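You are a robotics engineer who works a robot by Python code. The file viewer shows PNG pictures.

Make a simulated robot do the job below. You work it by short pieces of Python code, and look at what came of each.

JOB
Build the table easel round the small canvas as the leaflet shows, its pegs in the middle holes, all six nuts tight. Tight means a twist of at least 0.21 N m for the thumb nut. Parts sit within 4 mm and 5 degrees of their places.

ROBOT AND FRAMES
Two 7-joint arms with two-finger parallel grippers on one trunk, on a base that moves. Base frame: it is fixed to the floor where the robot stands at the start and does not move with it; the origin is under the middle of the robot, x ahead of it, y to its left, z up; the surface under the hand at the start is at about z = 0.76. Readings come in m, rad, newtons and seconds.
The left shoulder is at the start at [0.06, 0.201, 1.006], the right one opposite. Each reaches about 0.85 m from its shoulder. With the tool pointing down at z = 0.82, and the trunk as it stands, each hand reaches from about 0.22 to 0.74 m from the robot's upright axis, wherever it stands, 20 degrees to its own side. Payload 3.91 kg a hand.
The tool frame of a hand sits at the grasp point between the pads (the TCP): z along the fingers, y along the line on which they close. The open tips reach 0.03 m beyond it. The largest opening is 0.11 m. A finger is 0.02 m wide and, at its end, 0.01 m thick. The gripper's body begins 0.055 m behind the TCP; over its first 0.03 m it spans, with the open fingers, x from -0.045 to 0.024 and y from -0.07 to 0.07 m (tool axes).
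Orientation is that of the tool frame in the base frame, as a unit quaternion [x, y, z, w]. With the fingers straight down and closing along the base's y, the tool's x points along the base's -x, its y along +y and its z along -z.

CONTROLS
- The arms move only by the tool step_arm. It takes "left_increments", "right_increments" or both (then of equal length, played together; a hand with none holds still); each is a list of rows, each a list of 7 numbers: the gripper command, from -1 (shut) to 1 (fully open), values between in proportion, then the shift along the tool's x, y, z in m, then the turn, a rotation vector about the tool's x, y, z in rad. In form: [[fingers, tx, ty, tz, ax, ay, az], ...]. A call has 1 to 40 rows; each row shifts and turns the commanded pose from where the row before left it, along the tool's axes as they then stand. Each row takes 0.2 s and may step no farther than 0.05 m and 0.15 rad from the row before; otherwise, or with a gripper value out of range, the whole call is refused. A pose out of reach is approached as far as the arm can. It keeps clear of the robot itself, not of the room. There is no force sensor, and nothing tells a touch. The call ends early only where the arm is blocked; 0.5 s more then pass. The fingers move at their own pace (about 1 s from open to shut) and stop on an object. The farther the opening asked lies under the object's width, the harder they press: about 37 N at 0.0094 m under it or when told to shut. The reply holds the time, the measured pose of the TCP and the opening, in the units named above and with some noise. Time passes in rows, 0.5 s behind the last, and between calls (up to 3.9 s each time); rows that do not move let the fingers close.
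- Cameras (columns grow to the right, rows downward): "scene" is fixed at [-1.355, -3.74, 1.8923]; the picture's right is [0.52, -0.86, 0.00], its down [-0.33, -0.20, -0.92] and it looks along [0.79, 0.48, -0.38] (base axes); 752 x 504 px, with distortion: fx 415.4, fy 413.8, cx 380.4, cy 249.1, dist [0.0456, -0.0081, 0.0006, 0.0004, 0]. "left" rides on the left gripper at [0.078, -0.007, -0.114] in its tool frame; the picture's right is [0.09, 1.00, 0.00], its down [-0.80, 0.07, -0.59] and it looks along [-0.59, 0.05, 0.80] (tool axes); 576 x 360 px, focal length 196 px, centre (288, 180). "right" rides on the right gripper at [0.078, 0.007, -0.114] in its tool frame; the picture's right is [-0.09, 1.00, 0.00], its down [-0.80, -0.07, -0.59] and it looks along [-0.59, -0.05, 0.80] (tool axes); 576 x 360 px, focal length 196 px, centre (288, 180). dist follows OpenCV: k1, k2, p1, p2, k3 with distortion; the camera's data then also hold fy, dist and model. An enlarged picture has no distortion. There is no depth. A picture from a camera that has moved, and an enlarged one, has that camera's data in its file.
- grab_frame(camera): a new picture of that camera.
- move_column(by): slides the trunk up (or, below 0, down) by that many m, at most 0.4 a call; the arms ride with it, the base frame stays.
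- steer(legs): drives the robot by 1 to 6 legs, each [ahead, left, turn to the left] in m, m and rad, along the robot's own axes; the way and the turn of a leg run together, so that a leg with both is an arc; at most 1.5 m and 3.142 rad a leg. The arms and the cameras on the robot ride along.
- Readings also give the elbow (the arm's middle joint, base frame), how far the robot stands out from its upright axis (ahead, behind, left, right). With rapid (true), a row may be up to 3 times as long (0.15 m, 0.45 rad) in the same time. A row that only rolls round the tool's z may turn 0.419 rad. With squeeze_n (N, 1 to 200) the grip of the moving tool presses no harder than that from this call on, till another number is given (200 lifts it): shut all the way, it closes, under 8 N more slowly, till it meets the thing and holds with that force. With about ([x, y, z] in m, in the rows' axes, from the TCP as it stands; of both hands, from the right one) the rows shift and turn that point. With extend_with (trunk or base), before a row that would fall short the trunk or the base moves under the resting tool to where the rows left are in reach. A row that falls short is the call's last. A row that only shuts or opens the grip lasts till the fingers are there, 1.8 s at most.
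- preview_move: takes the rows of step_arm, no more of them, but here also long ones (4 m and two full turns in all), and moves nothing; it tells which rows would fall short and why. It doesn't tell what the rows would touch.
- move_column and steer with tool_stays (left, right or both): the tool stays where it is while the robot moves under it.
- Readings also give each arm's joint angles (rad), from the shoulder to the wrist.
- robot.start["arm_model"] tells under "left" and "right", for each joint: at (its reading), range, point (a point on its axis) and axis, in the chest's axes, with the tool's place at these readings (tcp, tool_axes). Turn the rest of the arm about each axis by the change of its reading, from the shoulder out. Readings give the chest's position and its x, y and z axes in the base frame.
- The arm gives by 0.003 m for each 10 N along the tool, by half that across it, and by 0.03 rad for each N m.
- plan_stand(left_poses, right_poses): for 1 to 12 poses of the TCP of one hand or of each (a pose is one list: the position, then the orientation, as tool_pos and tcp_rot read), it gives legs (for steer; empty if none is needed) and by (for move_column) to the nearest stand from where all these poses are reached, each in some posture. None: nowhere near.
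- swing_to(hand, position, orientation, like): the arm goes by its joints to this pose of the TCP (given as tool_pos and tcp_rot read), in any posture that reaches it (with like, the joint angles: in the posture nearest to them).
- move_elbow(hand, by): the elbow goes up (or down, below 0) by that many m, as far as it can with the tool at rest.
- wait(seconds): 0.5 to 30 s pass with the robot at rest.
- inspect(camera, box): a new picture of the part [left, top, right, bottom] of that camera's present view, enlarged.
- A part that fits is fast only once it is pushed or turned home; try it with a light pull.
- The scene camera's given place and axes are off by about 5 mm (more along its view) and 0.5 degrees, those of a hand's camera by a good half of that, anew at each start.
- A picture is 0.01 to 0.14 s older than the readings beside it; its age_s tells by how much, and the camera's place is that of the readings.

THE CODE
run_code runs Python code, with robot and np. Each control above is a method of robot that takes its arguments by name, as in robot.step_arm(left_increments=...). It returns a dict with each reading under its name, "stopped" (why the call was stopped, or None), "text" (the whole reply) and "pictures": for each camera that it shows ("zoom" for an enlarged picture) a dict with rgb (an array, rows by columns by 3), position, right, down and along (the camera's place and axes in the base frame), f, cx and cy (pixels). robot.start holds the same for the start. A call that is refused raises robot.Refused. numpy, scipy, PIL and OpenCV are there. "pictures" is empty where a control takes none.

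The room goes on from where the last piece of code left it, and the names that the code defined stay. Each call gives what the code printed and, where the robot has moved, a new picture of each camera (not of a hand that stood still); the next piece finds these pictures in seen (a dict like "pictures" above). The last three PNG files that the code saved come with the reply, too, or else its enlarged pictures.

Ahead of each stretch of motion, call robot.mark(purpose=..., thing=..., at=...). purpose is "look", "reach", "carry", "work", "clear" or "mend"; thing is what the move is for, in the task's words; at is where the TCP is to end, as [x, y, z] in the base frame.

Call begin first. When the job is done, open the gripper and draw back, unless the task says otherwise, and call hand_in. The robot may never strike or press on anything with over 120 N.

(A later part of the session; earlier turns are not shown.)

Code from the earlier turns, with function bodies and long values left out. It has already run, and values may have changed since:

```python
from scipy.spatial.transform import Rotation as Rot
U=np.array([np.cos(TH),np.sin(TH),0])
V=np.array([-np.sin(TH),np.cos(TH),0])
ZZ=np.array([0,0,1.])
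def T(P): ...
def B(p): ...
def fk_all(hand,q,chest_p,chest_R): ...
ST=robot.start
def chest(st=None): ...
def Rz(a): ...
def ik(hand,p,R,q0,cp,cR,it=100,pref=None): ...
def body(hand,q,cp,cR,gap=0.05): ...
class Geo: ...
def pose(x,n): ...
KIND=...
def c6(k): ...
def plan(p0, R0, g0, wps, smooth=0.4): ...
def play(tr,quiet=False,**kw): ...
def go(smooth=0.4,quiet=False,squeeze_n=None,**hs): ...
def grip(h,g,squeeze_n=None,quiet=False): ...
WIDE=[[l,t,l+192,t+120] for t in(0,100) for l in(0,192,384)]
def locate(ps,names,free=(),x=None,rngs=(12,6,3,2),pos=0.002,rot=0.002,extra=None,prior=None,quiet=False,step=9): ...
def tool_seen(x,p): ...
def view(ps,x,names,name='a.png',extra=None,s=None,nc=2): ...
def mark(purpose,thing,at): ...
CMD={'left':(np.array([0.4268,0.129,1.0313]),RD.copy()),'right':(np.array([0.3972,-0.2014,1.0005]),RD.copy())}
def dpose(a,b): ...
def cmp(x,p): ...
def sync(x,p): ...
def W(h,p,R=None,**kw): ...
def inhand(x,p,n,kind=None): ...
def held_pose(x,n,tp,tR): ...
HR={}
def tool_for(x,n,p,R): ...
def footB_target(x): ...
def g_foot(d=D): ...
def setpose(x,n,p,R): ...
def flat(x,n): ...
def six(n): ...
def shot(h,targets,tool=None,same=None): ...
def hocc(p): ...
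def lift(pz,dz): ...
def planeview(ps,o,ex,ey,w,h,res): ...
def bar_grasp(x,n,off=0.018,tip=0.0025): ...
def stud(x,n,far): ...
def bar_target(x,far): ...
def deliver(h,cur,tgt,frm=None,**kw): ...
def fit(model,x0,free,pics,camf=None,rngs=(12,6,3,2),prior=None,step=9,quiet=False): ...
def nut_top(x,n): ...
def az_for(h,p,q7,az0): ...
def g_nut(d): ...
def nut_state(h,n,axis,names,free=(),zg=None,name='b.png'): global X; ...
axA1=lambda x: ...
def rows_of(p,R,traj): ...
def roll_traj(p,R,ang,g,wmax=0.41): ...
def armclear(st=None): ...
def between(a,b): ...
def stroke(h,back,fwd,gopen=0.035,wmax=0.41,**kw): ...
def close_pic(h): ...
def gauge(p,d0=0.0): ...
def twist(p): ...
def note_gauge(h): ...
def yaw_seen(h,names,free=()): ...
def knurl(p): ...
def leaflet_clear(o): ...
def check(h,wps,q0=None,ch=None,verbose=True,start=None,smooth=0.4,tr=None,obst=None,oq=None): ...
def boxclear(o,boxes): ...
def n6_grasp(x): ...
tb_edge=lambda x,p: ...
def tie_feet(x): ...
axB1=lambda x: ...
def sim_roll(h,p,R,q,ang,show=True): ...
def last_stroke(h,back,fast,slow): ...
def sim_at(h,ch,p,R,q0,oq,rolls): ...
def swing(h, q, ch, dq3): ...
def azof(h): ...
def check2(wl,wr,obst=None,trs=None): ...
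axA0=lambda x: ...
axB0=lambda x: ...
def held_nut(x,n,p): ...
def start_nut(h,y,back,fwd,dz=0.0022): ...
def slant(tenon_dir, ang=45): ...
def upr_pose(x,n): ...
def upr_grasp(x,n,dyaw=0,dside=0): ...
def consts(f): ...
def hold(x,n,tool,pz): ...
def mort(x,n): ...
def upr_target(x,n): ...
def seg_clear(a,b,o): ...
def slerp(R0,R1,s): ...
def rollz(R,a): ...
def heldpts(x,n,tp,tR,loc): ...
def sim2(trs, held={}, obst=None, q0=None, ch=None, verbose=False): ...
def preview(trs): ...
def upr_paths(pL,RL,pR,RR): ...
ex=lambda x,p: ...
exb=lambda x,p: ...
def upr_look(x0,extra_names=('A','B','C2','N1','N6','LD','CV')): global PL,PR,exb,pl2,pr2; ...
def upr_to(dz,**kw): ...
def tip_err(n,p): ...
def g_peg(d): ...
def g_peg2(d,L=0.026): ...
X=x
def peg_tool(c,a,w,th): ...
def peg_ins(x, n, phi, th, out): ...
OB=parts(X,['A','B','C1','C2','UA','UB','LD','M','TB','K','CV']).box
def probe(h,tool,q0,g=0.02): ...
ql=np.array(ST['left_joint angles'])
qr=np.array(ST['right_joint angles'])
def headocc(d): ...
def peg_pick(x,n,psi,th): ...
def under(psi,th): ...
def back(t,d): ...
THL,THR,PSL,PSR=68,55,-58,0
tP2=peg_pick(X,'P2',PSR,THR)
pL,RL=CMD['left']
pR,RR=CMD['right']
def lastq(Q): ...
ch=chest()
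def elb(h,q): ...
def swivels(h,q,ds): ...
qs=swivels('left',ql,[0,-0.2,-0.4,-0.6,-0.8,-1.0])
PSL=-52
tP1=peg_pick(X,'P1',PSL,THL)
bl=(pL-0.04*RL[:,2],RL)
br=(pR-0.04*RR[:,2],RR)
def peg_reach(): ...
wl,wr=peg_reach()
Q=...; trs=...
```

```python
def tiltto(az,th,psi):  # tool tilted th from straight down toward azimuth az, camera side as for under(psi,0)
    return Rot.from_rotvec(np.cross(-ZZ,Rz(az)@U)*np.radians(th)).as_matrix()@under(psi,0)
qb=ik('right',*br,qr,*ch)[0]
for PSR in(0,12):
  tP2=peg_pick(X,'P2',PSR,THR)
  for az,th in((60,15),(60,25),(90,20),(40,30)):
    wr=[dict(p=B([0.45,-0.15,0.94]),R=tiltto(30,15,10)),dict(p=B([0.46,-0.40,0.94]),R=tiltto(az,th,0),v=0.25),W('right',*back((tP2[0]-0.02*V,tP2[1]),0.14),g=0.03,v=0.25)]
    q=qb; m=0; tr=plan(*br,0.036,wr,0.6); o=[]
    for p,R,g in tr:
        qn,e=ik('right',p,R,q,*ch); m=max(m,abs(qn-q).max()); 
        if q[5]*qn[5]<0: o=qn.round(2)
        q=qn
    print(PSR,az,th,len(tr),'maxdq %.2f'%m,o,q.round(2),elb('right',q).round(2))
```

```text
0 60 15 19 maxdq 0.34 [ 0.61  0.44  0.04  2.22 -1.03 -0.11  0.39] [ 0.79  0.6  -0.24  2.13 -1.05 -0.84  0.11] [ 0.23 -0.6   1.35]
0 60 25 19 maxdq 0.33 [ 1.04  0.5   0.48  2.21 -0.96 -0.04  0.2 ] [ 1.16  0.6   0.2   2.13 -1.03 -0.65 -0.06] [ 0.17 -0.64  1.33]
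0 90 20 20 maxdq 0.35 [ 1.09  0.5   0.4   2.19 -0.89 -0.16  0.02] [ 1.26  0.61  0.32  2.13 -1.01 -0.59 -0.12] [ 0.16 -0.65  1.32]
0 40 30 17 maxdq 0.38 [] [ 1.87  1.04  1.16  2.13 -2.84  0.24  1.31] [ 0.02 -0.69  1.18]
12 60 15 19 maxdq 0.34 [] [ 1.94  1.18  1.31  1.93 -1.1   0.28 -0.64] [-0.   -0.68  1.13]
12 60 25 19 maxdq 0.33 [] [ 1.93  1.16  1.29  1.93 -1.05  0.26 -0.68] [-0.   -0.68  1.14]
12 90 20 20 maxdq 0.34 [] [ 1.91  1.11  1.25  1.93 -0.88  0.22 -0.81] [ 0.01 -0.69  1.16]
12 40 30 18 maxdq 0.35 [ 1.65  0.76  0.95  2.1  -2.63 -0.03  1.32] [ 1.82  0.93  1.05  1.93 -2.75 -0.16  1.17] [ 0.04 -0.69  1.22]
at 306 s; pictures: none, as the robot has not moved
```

```python
PSR=0; tP2=peg_pick(X,'P2',PSR,THR)
wl=[dict(p=pL-0.045*RL[:,2],v=0.1),dict(p=B([0.39,0.15,0.95]),R=under(-5,30)),dict(p=B([0.395,-0.02,0.97]),R=under(-35,30)),
    dict(p=B([0.46,-0.30,0.96]),R=under(-52,55)),W('left',*back(tP1,0.09),g=0.03),W('left',*back(tP1,0.035),v=0.1)]
wr=[dict(p=pR-0.06*RR[:,2],v=0.12),dict(p=B([0.43,-0.15,0.945]),R=tiltto(30,15,10)),dict(p=B([0.46,-0.40,0.94]),R=tiltto(60,15,0),v=0.25),W('right',*back((tP2[0]-0.02*V,tP2[1]),0.14),g=0.03,v=0.25)]
trs={'left':plan(pL,RL,0.036,wl,0.5),'right':plan(pR,RR,0.036,wr,0.5)}
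Q=sim2(trs,obst=OB)
for h in trs: print(' '.join('%.3f'%boxclear(body(h,qq[h],*ch,0.036),OB)[0] for qq in Q))
print(' '.join('%.3f'%between(body('left',qq['left'],*ch,0.036),body('right',qq['right'],*ch,0.036))[0] for qq in Q))
preview(trs)
```

```text
rows 27 ik 0.0002 max dq 0.30 | left wall 0.063 elbow/left@0; left leaflet 0.119 fing@26; left z 0.036 cam@26; left obst 0.006 fing/10@0; right wall 0.365 hous/left@0; right leaflet 0.255 fing@17; right z 0.130 cam@0; right obst 0.007 fing/13@0; arms 0.075 wrist-wrist@1
  q end {'left': array([-0.45,  1.77,  0.5 ,  1.07, -0.02, -0.53, -0.88]), 'right': array([ 0.79,  0.61, -0.25,  2.13, -1.05, -0.84,  0.11])}
0.006 0.006 0.008 0.016 0.024 0.038 0.059 0.069 0.053 0.046 0.051 0.055 0.077 0.097 0.117 0.129 0.129 0.125 0.119 0.108 0.083 0.067 0.059 0.056 0.058 0.061 0.062
0.007 0.007 0.008 0.019 0.030 0.057 0.088 0.119 0.141 0.140 0.140 0.140 0.140 0.140 0.136 0.123 0.117 0.119 0.121 0.121 0.121 0.121 0.121 0.121 0.121 0.121 0.121
0.075 0.075 0.075 0.086 0.103 0.119 0.129 0.137 0.148 0.163 0.178 0.189 0.194 0.191 0.183 0.174 0.167 0.164 0.166 0.158 0.137 0.111 0.095 0.087 0.083 0.077 0.075
left left hand would fall short: row 8, 9, 10, 11, 12, 13, 14, 15, 16, 17, 18, 19, 20, 21, 22, 23, 24, 25, 26, 27 (row 8: the arm would meet the other arm; short by 0.01 m and 0.035 rad; the last pose is in reach with the trunk moved by -0.4 m; with extend_with the robot looks for a place from which the rows are in reach)
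right every row is in reach
at 306 s; pictures: scene
```

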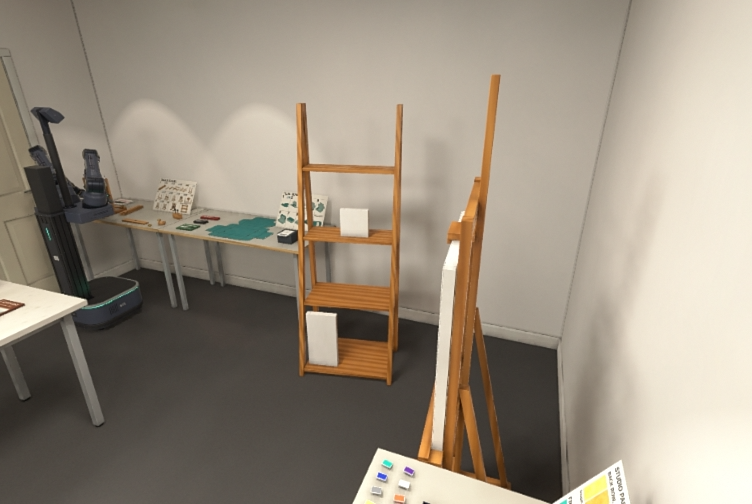

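```python
def preview(trs):
    n=max(map(len,trs.values())); s=int(np.ceil(n/39)); kw={}
    for h,t in trs.items():
        t=list(t)+[t[-1]]*(n-len(t)); kw[h+'_increments']=rows_of(*CMD[h],t[::s]+[t[-1]])
    print(robot.preview_move(**kw)['text'])
preview(trs)
qg=ik('left',*tP1,Q[-1]['left'],*ch)[0]; print(qg.round(2),between(body('left',qg,*ch,0.03),body('right',Q[-1]['right'],*ch,0.03)))
preview({'left':plan(pL,RL,0.036,wl+[W('left',*tP1)],0.5),'right':trs['right']})
```

```text
every row is in reach
[-0.52  1.86  0.51  0.84 -0.01 -0.41 -0.88] (0.06087042167727852, 'hous-fing')
every row is in reach
at 306 s; pictures: scene
```

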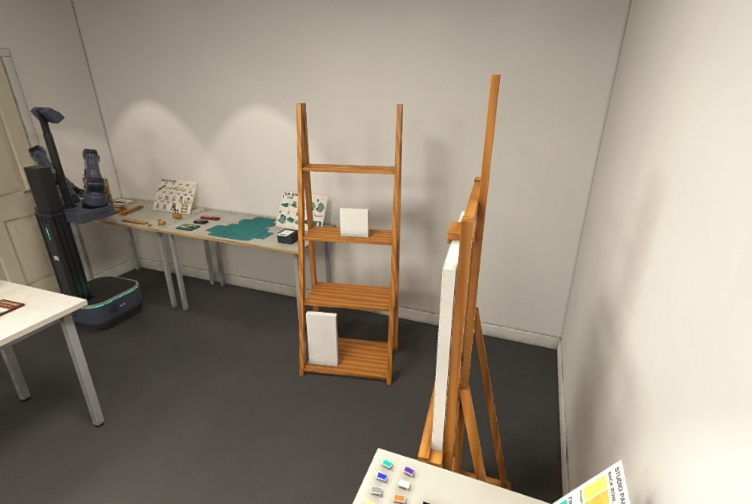

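```python
wr[-1]=W('right',*back((tP2[0]-0.04*V,tP2[1]),0.145),g=0.03,v=0.25)
mark('clear','uprights',wl[0]['p'])
play({h:[(*CMD[h],0.036)] for h in('left','right')})
pl_=shot('left',WIDE); pr_=shot('right',WIDE)
x=locate([pl_[0],pl_[1],pl_[3],pr_[1],pr_[2],pr_[5]],['A','B','C2','UA','UB','LD'],six('UA')+six('UB'),prior={n+k:(0.01 if k in'arp' else 0.001) for n in('UA','UB') for k in 'uvzarp'})
for n in('UA','UB'): print(n,dpose(pose(x,n),upr_target(x,n)))
view([pl_[1],pr_[1],pl_[0],pr_[2]],x,['A','B','C2','UA','UB','LD'],'a.png')
```

```text
left t=306.9 T [0.434  0.2168 0.8884] err mm [1.3 2.  1.2] rot mrad [ 0.5 -5.5  1.6] gap 0.0357 q [ 1.1   0.69  0.32  2.35 -0.26 -0.71 -0.66]
right t=306.9 T [0.4684 0.0185 0.8854] err mm [-2.1 -0.8  0.7] rot mrad [ 1.4 -0.1  2.3] gap 0.0358 q [-0.98  1.31  0.    1.7  -1.85  0.75  2.48]
fit n=1483 med|r|=0.23 in1px=0.94 s136rx=-0.0009(0.0005) s136ry=-0.0017(0.0004) s136rz=0.0009(0.0005) s136tx=-0.0000(0.0002) s136ty=0.0006(0.0002) s136tz=-0.0021(0.0001) s137rx=-0.0001(0.0004) s137ry=0.0009(0.0006) s137rz=0.0005(0.0005) s137tx=0.0003(0.0002) s137ty=-0.0002(0.0001) s137tz=-0.0011(0.0001) UAu=0.4534(0.0001) UAv=0.2177(0.0001) UAz=0.7813(0.0001) UAa=0.1682(0.0020) UAr=-0.0002(0.0023) UAp=-1.5686(0.0015) UBu=0.4876(0.0001) UBv=0.0218(0.0001) UBz=0.7810(0.0001) UBa=0.1598(0.0022) UBr=-0.0007(0.0026) UBp=-1.5707(0.0016)
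UA (array([-0. ,  0.3,  0.4]), array([-0.5,  2.1,  2.7]))
UB (array([1.1, 0. , 0.1]), array([-0.4,  0.1, -2.9]))
at 307 s; pictures: scene, right, left, a.png
```

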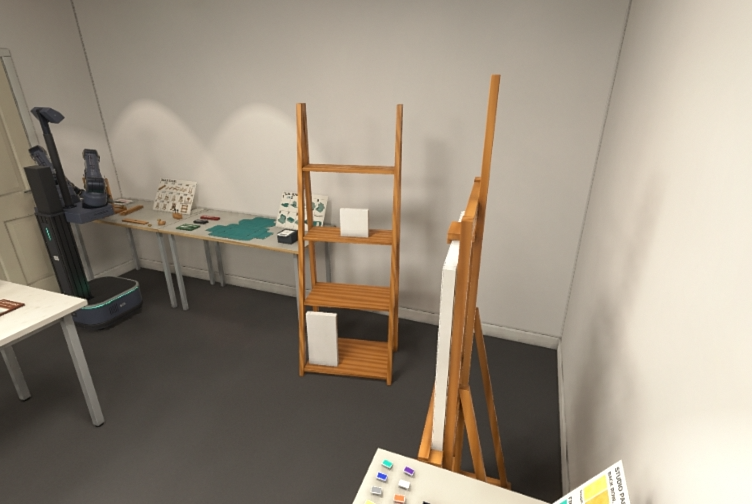

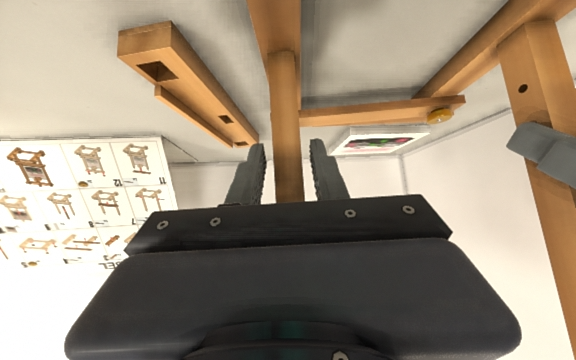

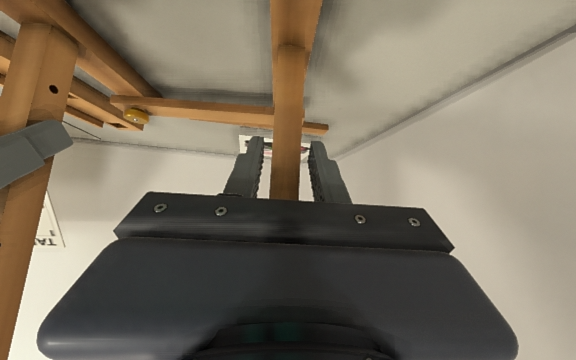

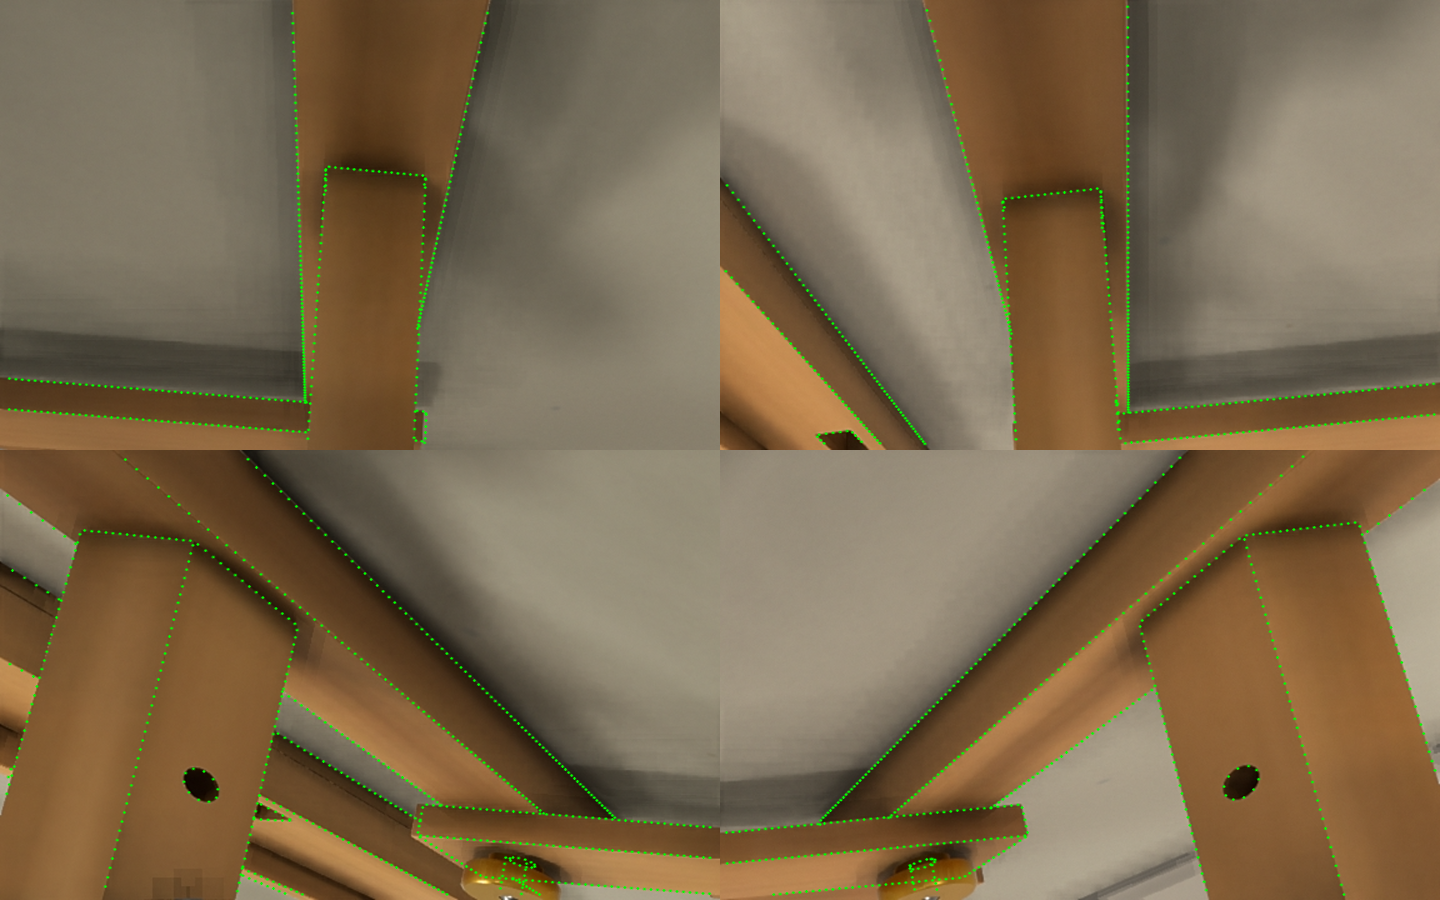

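```python
X=x
for n in('UA','UB'): X[n+'z']=0.7809; X[n+'r']=0.; X[n+'p']=-np.pi/2
mark('reach','pegs',tP1[0])
go(smooth=0.5,left=wl,right=wr)
pl_=shot('left',WIDE); pr_=shot('right',WIDE)
pl2=shot('left',[(pose(X,'P1')[0]-0.01*ZZ,128)],same=pl_[0]); pr2=shot('right',[(pose(X,'P2')[0]-0.01*ZZ,128)],same=pr_[0])
x=locate(pl_[:3]+pl2+pr_[:3]+pr2,['BL','P1','P2','K','N3'],[])
cmp(x,pl_[0]); cmp(x,pr_[0])
view([pl2[0],pr2[0],pl_[1],pr_[1]],x,['BL','P1','P2','K','N3'],'a.png')
```

```text
left t=313.5 T [ 0.5669 -0.5156  0.8533] err mm [3.  0.5 0.2] rot mrad [ 4.  -4.9  3.1] gap 0.031 q [-0.46  1.75  0.48  1.09 -0.02 -0.55 -0.87]
right t=313.5 T [ 0.4516 -0.6352  0.9282] err mm [-1.9  0.4  0.7] rot mrad [3.1 1.2 0.2] gap 0.0303 q [ 1.09  0.57  0.06  2.1  -1.15 -0.7   0.08]
fit n=578 med|r|=0.32 in1px=0.88 s138rx=-0.0004(0.0008) s138ry=0.0009(0.0006) s138rz=-0.0004(0.0009) s138tx=-0.0032(0.0002) s138ty=0.0003(0.0001) s138tz=-0.0009(0.0002) s139rx=-0.0006(0.0007) s139ry=0.0005(0.0008) s139rz=0.0009(0.0009) s139tx=0.0002(0.0002) s139ty=0.0043(0.0003) s139tz=-0.0021(0.0002)
vs cmd: seen [-3.5  0.1  0.6] [ 3.8 -4.   2.7]  camdata [ 5.   1.  -0.3] [ 3.2 -5.1  5.4]  reading [3.  0.5 0.2] [ 4.  -4.9  3.1]
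vs cmd: seen [-2.7  3.4 -0.7] [2.5 1.8 1.1]  camdata [-1.4  0.2 -0.7] [5.5 0.  3.4]  reading [-1.9  0.4  0.7] [3.1 1.2 0.2]
at 313 s; pictures: scene, right, left, a.png
```

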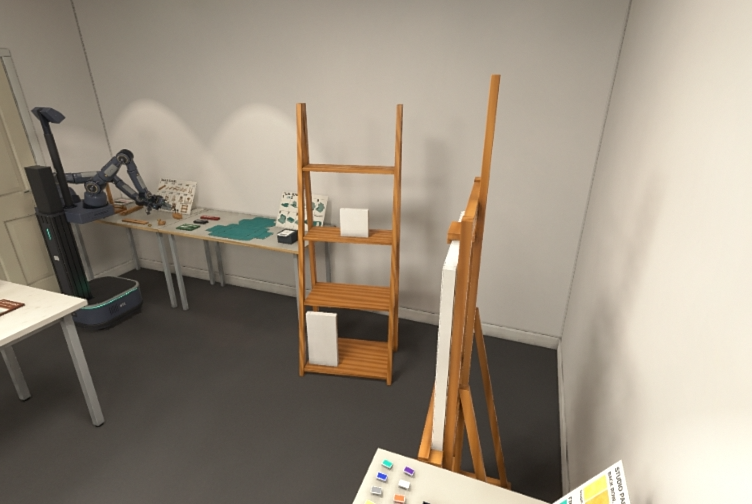

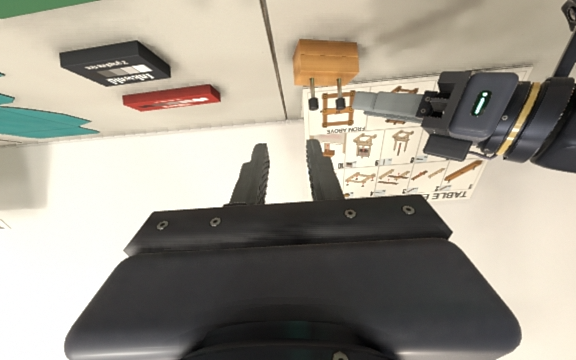

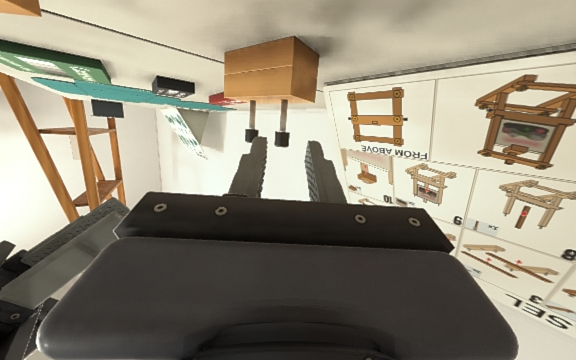

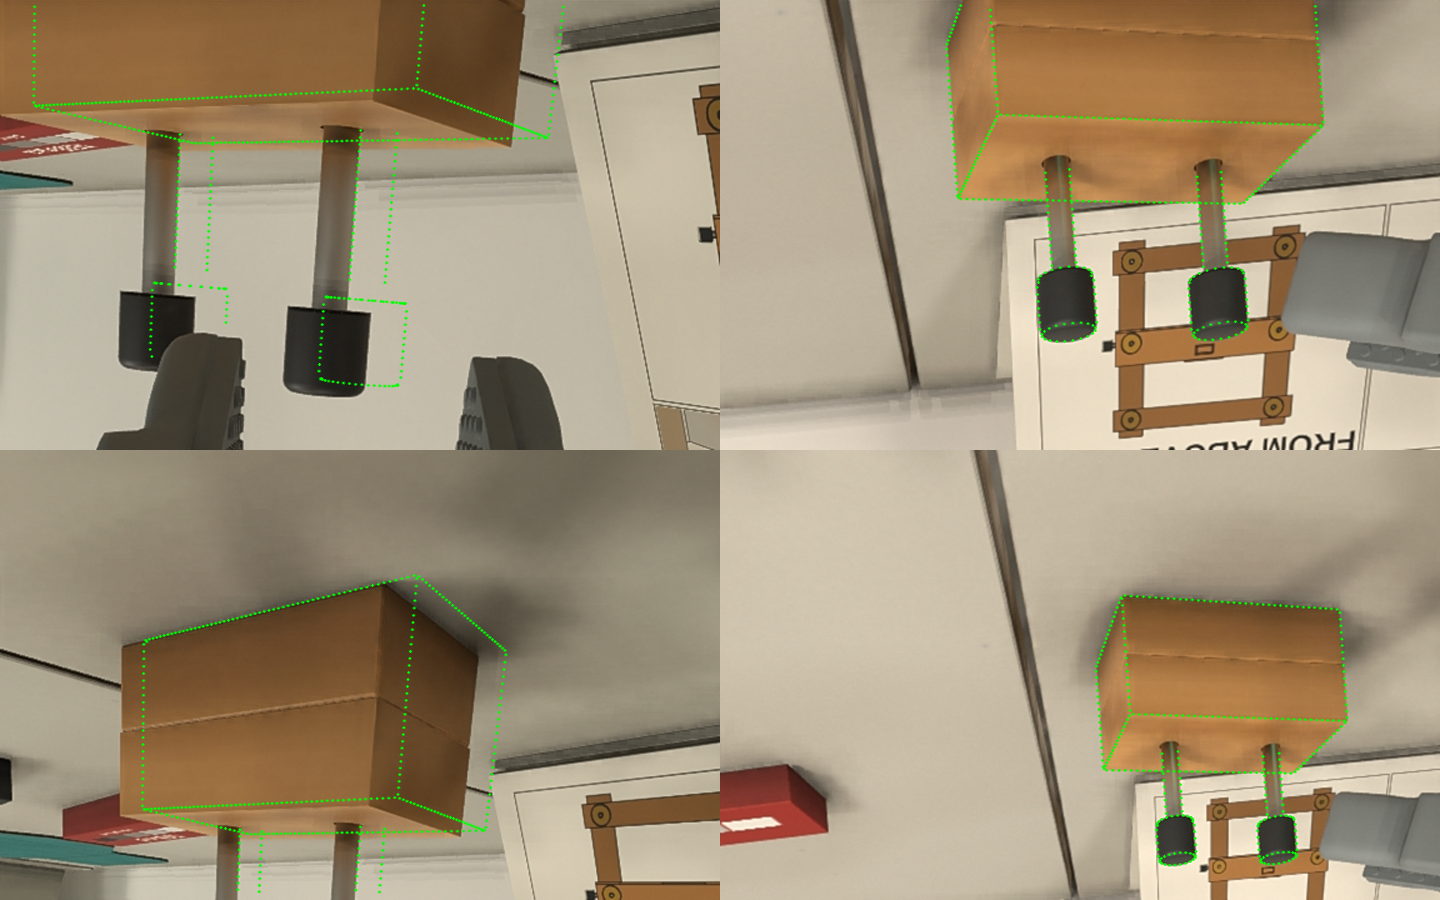

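```python
x=dict(X); k=pl_[0]['shot']
d=0.006*pl_[0]['right']
x.update(zip(c6(k),[0,0,0]+list(d)))
x=locate([pl_[1]]+pl2,['BL','P1','P2'],[],x=x,rngs=(30,20,12,6,3,2),pos=0.006)
x=locate(pl_[:3]+pl2+pr_[:3]+pr2,['BL','P1','P2'],['gH','gR','gr']+[n+k for n in('P1','P2') for k in 'uvzrp'],x=x,pos=0.006,prior={n+k:0.02 for n in('P1','P2') for k in 'rp'})
cmp(x,pl_[0]); cmp(x,pr_[0])
view([pl2[0],pr2[0],pl_[1],pr_[1]],x,['BL','P1','P2','K','N3'],'a.png')
```

```text
fit n=453 med|r|=0.23 in1px=0.91 s138rx=-0.0005(0.0005) s138ry=0.0009(0.0007) s138rz=0.0001(0.0008) s138tx=0.0007(0.0001) s138ty=0.0046(0.0001) s138tz=-0.0029(0.0001)
fit n=790 med|r|=0.21 in1px=0.90 s138rx=-0.0005(0.0005) s138ry=0.0014(0.0007) s138rz=0.0006(0.0009) s138tx=0.0008(0.0002) s138ty=0.0044(0.0002) s138tz=-0.0029(0.0001) s139rx=-0.0002(0.0008) s139ry=0.0000(0.0009) s139rz=0.0003(0.0009) s139tx=0.0005(0.0003) s139ty=0.0044(0.0003) s139tz=-0.0025(0.0003) gH=0.0142(0.0001) gR=0.0066(0.0000) gr=0.0028(0.0000) P1u=0.5916(0.0001) P1v=-0.5530(0.0001) P1z=0.8264(0.0001) P1r=-0.0040(0.0047) P1p=0.0000(0.0043) P2u=0.5828(0.0001) P2v=-0.5911(0.0001) P2z=0.8264(0.0001) P2r=-0.0024(0.0042) P2p=0.0010(0.0041)
vs cmd: seen [ 1.3  3.5 -1.5] [ 3.8 -3.5  3.6]  camdata [ 5.   1.  -0.3] [ 3.2 -5.1  5.4]  reading [3.  0.5 0.2] [ 4.  -4.9  3.1]
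vs cmd: seen [-2.4  3.4 -1. ] [2.9 1.3 0.4]  camdata [-1.4  0.2 -0.7] [5.5 0.  3.4]  reading [-1.9  0.4  0.7] [3.1 1.2 0.2]
at 313 s; pictures: a.png
```

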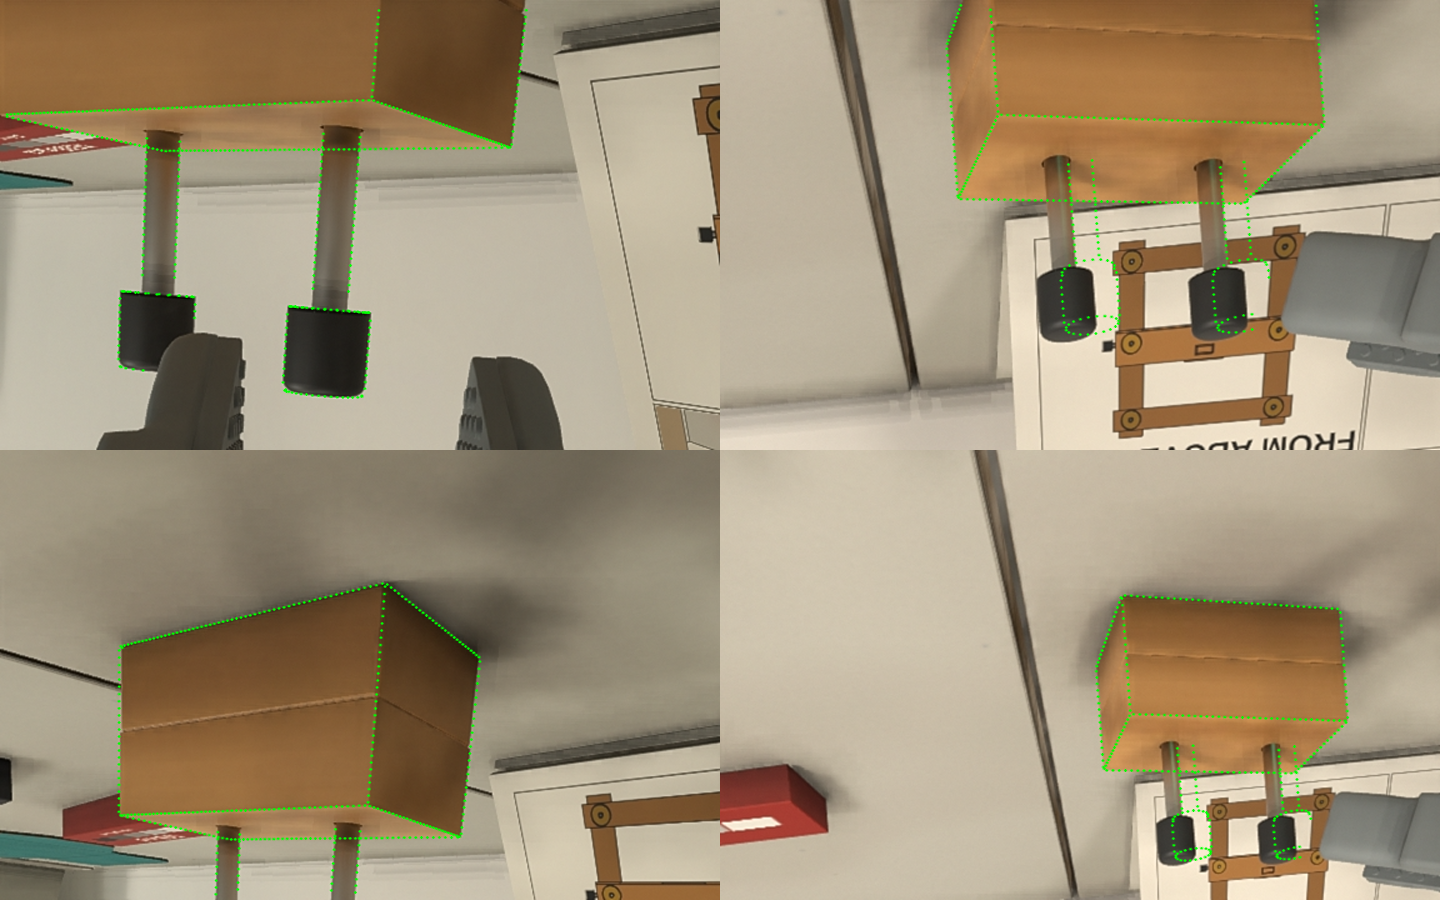

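```python
for k in ['gH','gR','gr']+[n+k for n in('P1','P2') for k in 'uvzrp']: x[k]=X[k]
x=locate(pl_[:3]+pl2+pr_[:3]+pr2,['BL','P1','P2'],['gH','gR','gr']+[n+k for n in('P1','P2') for k in 'uvzrp'],x=x,pos=0.006,rngs=(4,3,2),prior={n+k:0.02 for n in('P1','P2') for k in 'rp'})
cmp(x,pl_[0]); cmp(x,pr_[0])
view([pl2[0],pr2[0]],x,['BL','P1','P2','K','N3'],'a.png')
```

```text
fit n=879 med|r|=0.20 in1px=0.91 s138rx=-0.0004(0.0005) s138ry=0.0016(0.0007) s138rz=0.0010(0.0009) s138tx=0.0008(0.0002) s138ty=0.0043(0.0001) s138tz=-0.0029(0.0001) s139rx=-0.0005(0.0008) s139ry=0.0001(0.0009) s139rz=0.0003(0.0009) s139tx=0.0004(0.0003) s139ty=0.0044(0.0003) s139tz=-0.0024(0.0003) gH=0.0143(0.0001) gR=0.0068(0.0000) gr=0.0029(0.0000) P1u=0.5956(0.0001) P1v=-0.5579(0.0001) P1z=0.8264(0.0001) P1r=-0.0019(0.0032) P1p=0.0005(0.0035) P2u=0.5860(0.0001) P2v=-0.5965(0.0001) P2z=0.8265(0.0001) P2r=-0.0015(0.0036) P2p=0.0008(0.0038)
vs cmd: seen [ 1.3  3.4 -1.5] [ 3.9 -3.3  4.1]  camdata [ 5.   1.  -0.3] [ 3.2 -5.1  5.4]  reading [3.  0.5 0.2] [ 4.  -4.9  3.1]
vs cmd: seen [-2.5  3.4 -0.9] [2.6 1.4 0.5]  camdata [-1.4  0.2 -0.7] [5.5 0.  3.4]  reading [-1.9  0.4  0.7] [3.1 1.2 0.2]
at 313 s; pictures: a.png
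```

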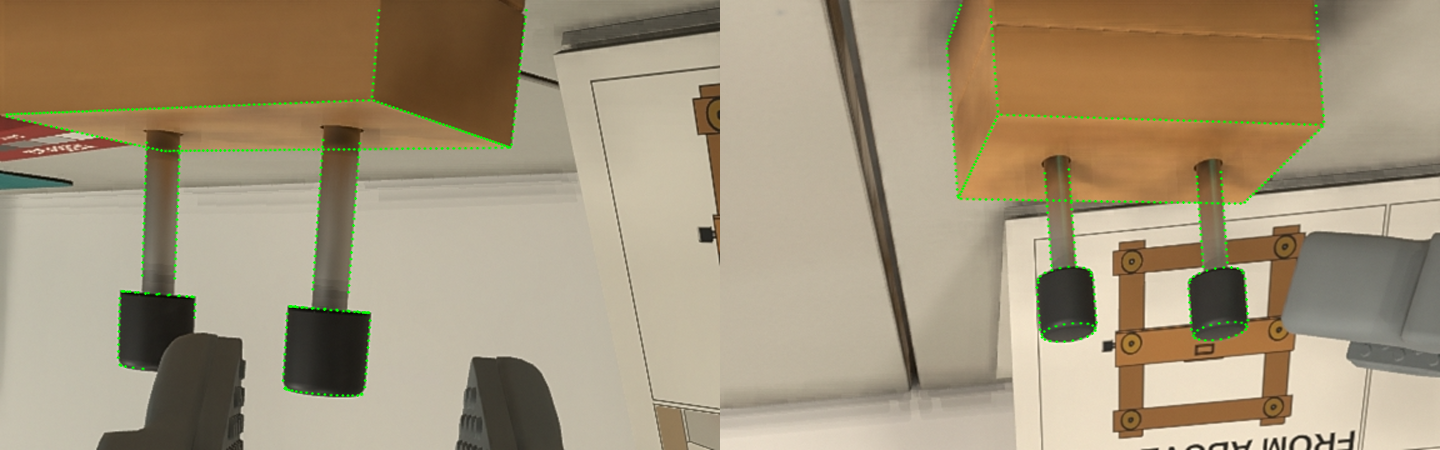

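```python
X=x; sync(x,pl_[0]); sync(x,pr_[0])
OFF_EASEL={'left':B([-0.001,-0.0005,0.0003]),'right':B([-0.004,-0.0008,0.0005])}
tP1=peg_pick(X,'P1',PSL,THL)
mark('reach','left peg',tP1[0])
go(left=[W('left',*back(tP1,0.018),v=0.06),W('left',*tP1,v=0.05)])
def peg_look(h,n,x0=None,other=None):
    ps=shot(h,[WIDE[1]]); ps+=shot(h,[(pose(X,n)[0]-0.012*ZZ,112)],same=ps[0])
    if other: ps+=shot(other,[(pose(X,n)[0]-0.012*ZZ,128)])
    x=locate(ps,['BL',n],[],x=x0,quiet=True); view(ps[1:],x,['BL',n],'a.png'); cmp(x,ps[0]); return ps,x
ps,x=peg_look('left','P1',other='right')
tp,tR=tool_seen(x,ps[0]); print('head in tool',(tR.T@(pose(x,'P1')[0]+ZZ*x['gH']/2-tp)*1000).round(1),(tR.T@-ZZ).round(4))
```

```text
left t=314.9 T [ 0.5866 -0.5443  0.8417] err mm [ 4.3  1.7 -1.3] rot mrad [7.1 0.3 4.7] gap 0.031 q [-0.52  1.85  0.48  0.85 -0.   -0.42 -0.86]
vs cmd: seen [ 1.4  4.2 -1.7] [7.  2.2 5.2]  camdata [ 5.   1.1 -0.1] [ 5.5 -0.9  5.4]  reading [ 4.3  1.7 -1.3] [7.1 0.3 4.7]
head in tool [-0.5 -0.6 21.5] [0.925  0.0039 0.3798]
at 315 s; pictures: scene, left, a.png
```

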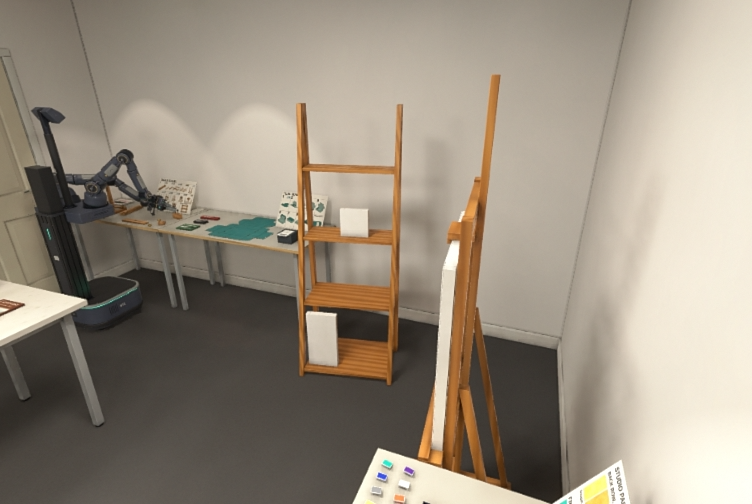

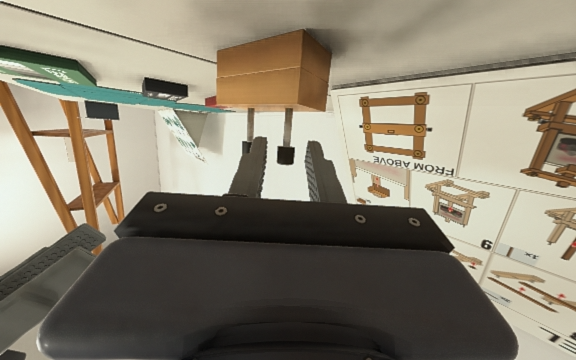

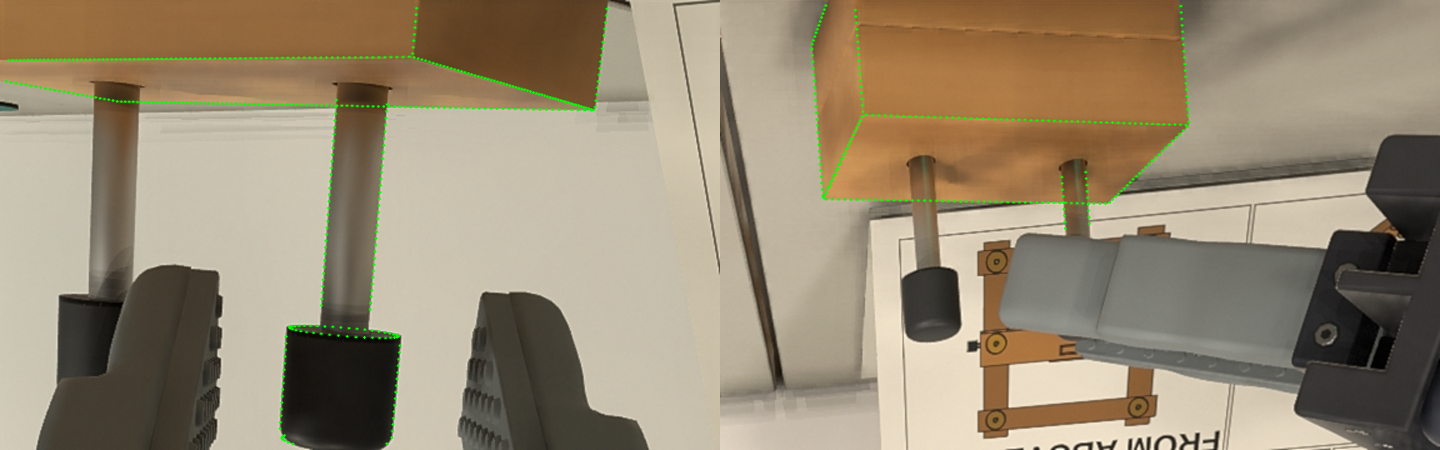

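```python
X=x; sync(x,ps[0])
grip('left',0.0)
ps,x=peg_look('left','P1',other='right')
x=locate(ps,['BL','P1'],['P1u','P1v','P1r','P1p'],x=x,prior={'P1u':.0005,'P1v':.0005,'P1r':.01,'P1p':.01},rngs=(6,3,2))
hold(x,'P1',tool_seen(x,ps[0]),pose(x,'P1')); X=x; print([round(X[k],4) for k in c6('P1h')],HR['P1'][:,2].round(4))
mark('carry','left peg',CMD['left'][0]+0.035*ZZ)
go(left=[dict(p=CMD['left'][0]+0.022*ZZ,v=0.04),dict(p=CMD['left'][0]+0.04*ZZ,v=0.1)])
pl2=shot('left',[[240,85,336,145],[240,115,336,175]]); pr2=shot('right',[(pose(X,'P1')[0]+0.01*ZZ,128)])
KIND['P1']=KIND['P2']=lambda d:g_peg2(d,d['gL']-0.002)
exl=lambda x,p:inhand(x,pl2[0],'P1')
view(pl2+pr2,X,['BL'],'a.png',extra=exl)
```

```text
left t=315.7 T [ 0.5872 -0.5461  0.8427] err mm [ 5.  -0.1 -0.3] rot mrad [ 3.3 -0.6  5. ] gap 0.0121 q [-0.52  1.85  0.49  0.85 -0.02 -0.42 -0.86]
vs cmd: seen [ 2.1  3.8 -2. ] [3.3 1.1 5.6]  camdata [5.9 1.8 0.1] [1.7 0.5 6. ]  reading [ 5.  -0.1 -0.3] [ 3.3 -0.6  5. ]
fit n=536 med|r|=0.23 in1px=0.92 s145rx=-0.0003(0.0004) s145ry=0.0023(0.0006) s145rz=0.0009(0.0008) s145tx=0.0006(0.0001) s145ty=-0.0004(0.0001) s145tz=-0.0001(0.0001) s147rx=-0.0000(0.0009) s147ry=0.0004(0.0009) s147rz=0.0002(0.0009) s147tx=-0.0002(0.0003) s147ty=-0.0002(0.0003) s147tz=0.0001(0.0003) P1u=0.5961(0.0001) P1v=-0.5577(0.0001) P1r=-0.0056(0.0040) P1p=0.0032(0.0039)
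[0, 0, 0, np.float64(0.0061), np.float64(-0.0002), np.float64(0.0235)] [-0.9253  0.0003 -0.3793]
left t=317.3 T [ 0.585  -0.5446  0.8834] err mm [2.7 1.3 0.4] rot mrad [ 5.3 -0.6  6.6] gap 0.0121 q [-0.55  1.74  0.45  0.95  0.1  -0.43 -0.88]
at 317 s; pictures: scene, left, a.png
```

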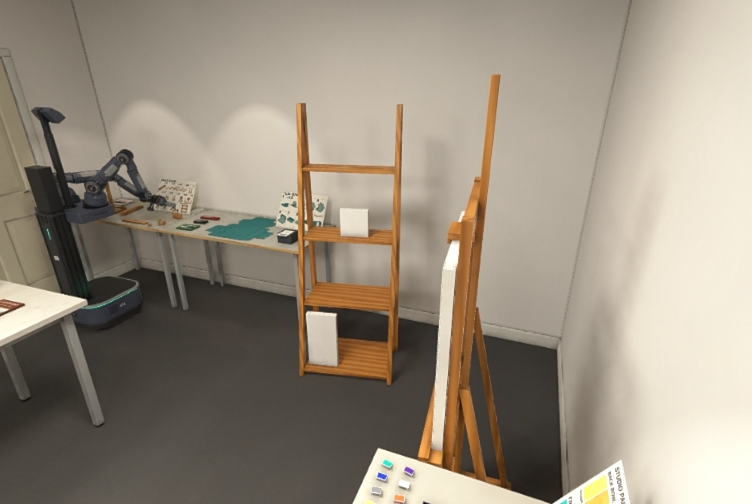

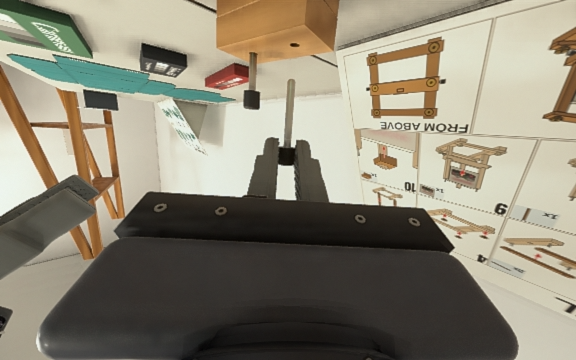

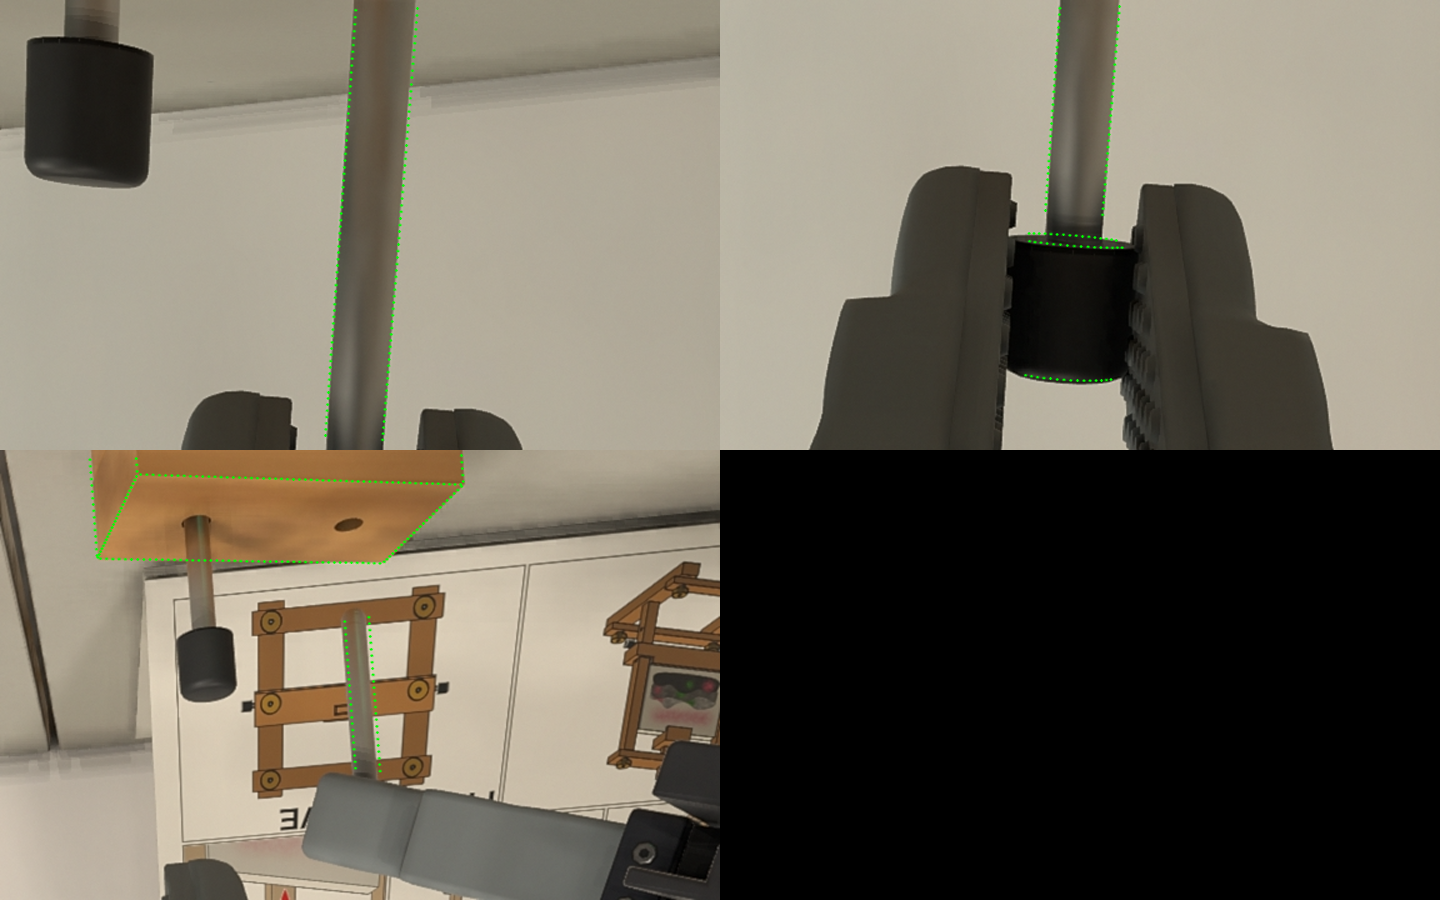

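```python
pl3=shot('left',[[256,68,320,108],WIDE[1]],same=pl2[0]); pr3=shot('right',[WIDE[1]],same=pr2[0])
pri={'P1hrx':.006,'P1hry':.006,'P1hrz':.006,'P1htx':.0005,'P1hty':.0005,'P1htz':.0005}
x=locate(pl2+pl3+pr2+pr3,['BL'],list(pri),extra=lambda x,p:inhand(x,pl2[0],'P1')+g_peg2(x).at(*pose(x,'P2')),prior=pri,rngs=(8,4,2))
def tipmark(x,p,h0,n):
    hp,hR=held_pose(x,n,*tool_seen(x,h0)); return Geo().circle(hp-hR[:,2]*x['gL'],hR[:,2],0.0015,8)
view([pl3[0],pr2[0]],x,['BL'],'a.png',extra=lambda x,p:inhand(x,pl2[0],'P1')+tipmark(x,p,pl2[0],'P1'))
cmp(x,pl2[0])
```

```text
fit n=795 med|r|=0.20 in1px=0.91 s148rx=-0.0000(0.0007) s148ry=0.0003(0.0008) s148rz=-0.0010(0.0009) s148tx=0.0002(0.0001) s148ty=-0.0005(0.0001) s148tz=0.0007(0.0001) s149rx=0.0002(0.0007) s149ry=-0.0001(0.0009) s149rz=-0.0004(0.0009) s149tx=0.0001(0.0003) s149ty=-0.0001(0.0003) s149tz=-0.0001(0.0003) P1hrx=0.0032(0.0028) P1hry=-0.0003(0.0025) P1hrz=-0.0077(0.0013) P1htx=0.0058(0.0001) P1hty=-0.0001(0.0000) P1htz=0.0238(0.0001)
vs cmd: seen [ 1.5  3.6 -1. ] [ 5.4 -0.2  5.7]  camdata [5.5 0.2 1.5] [ 2.8 -0.2  5.7]  reading [2.7 1.3 0.4] [ 5.3 -0.6  6.6]
at 317 s; pictures: a.png
```

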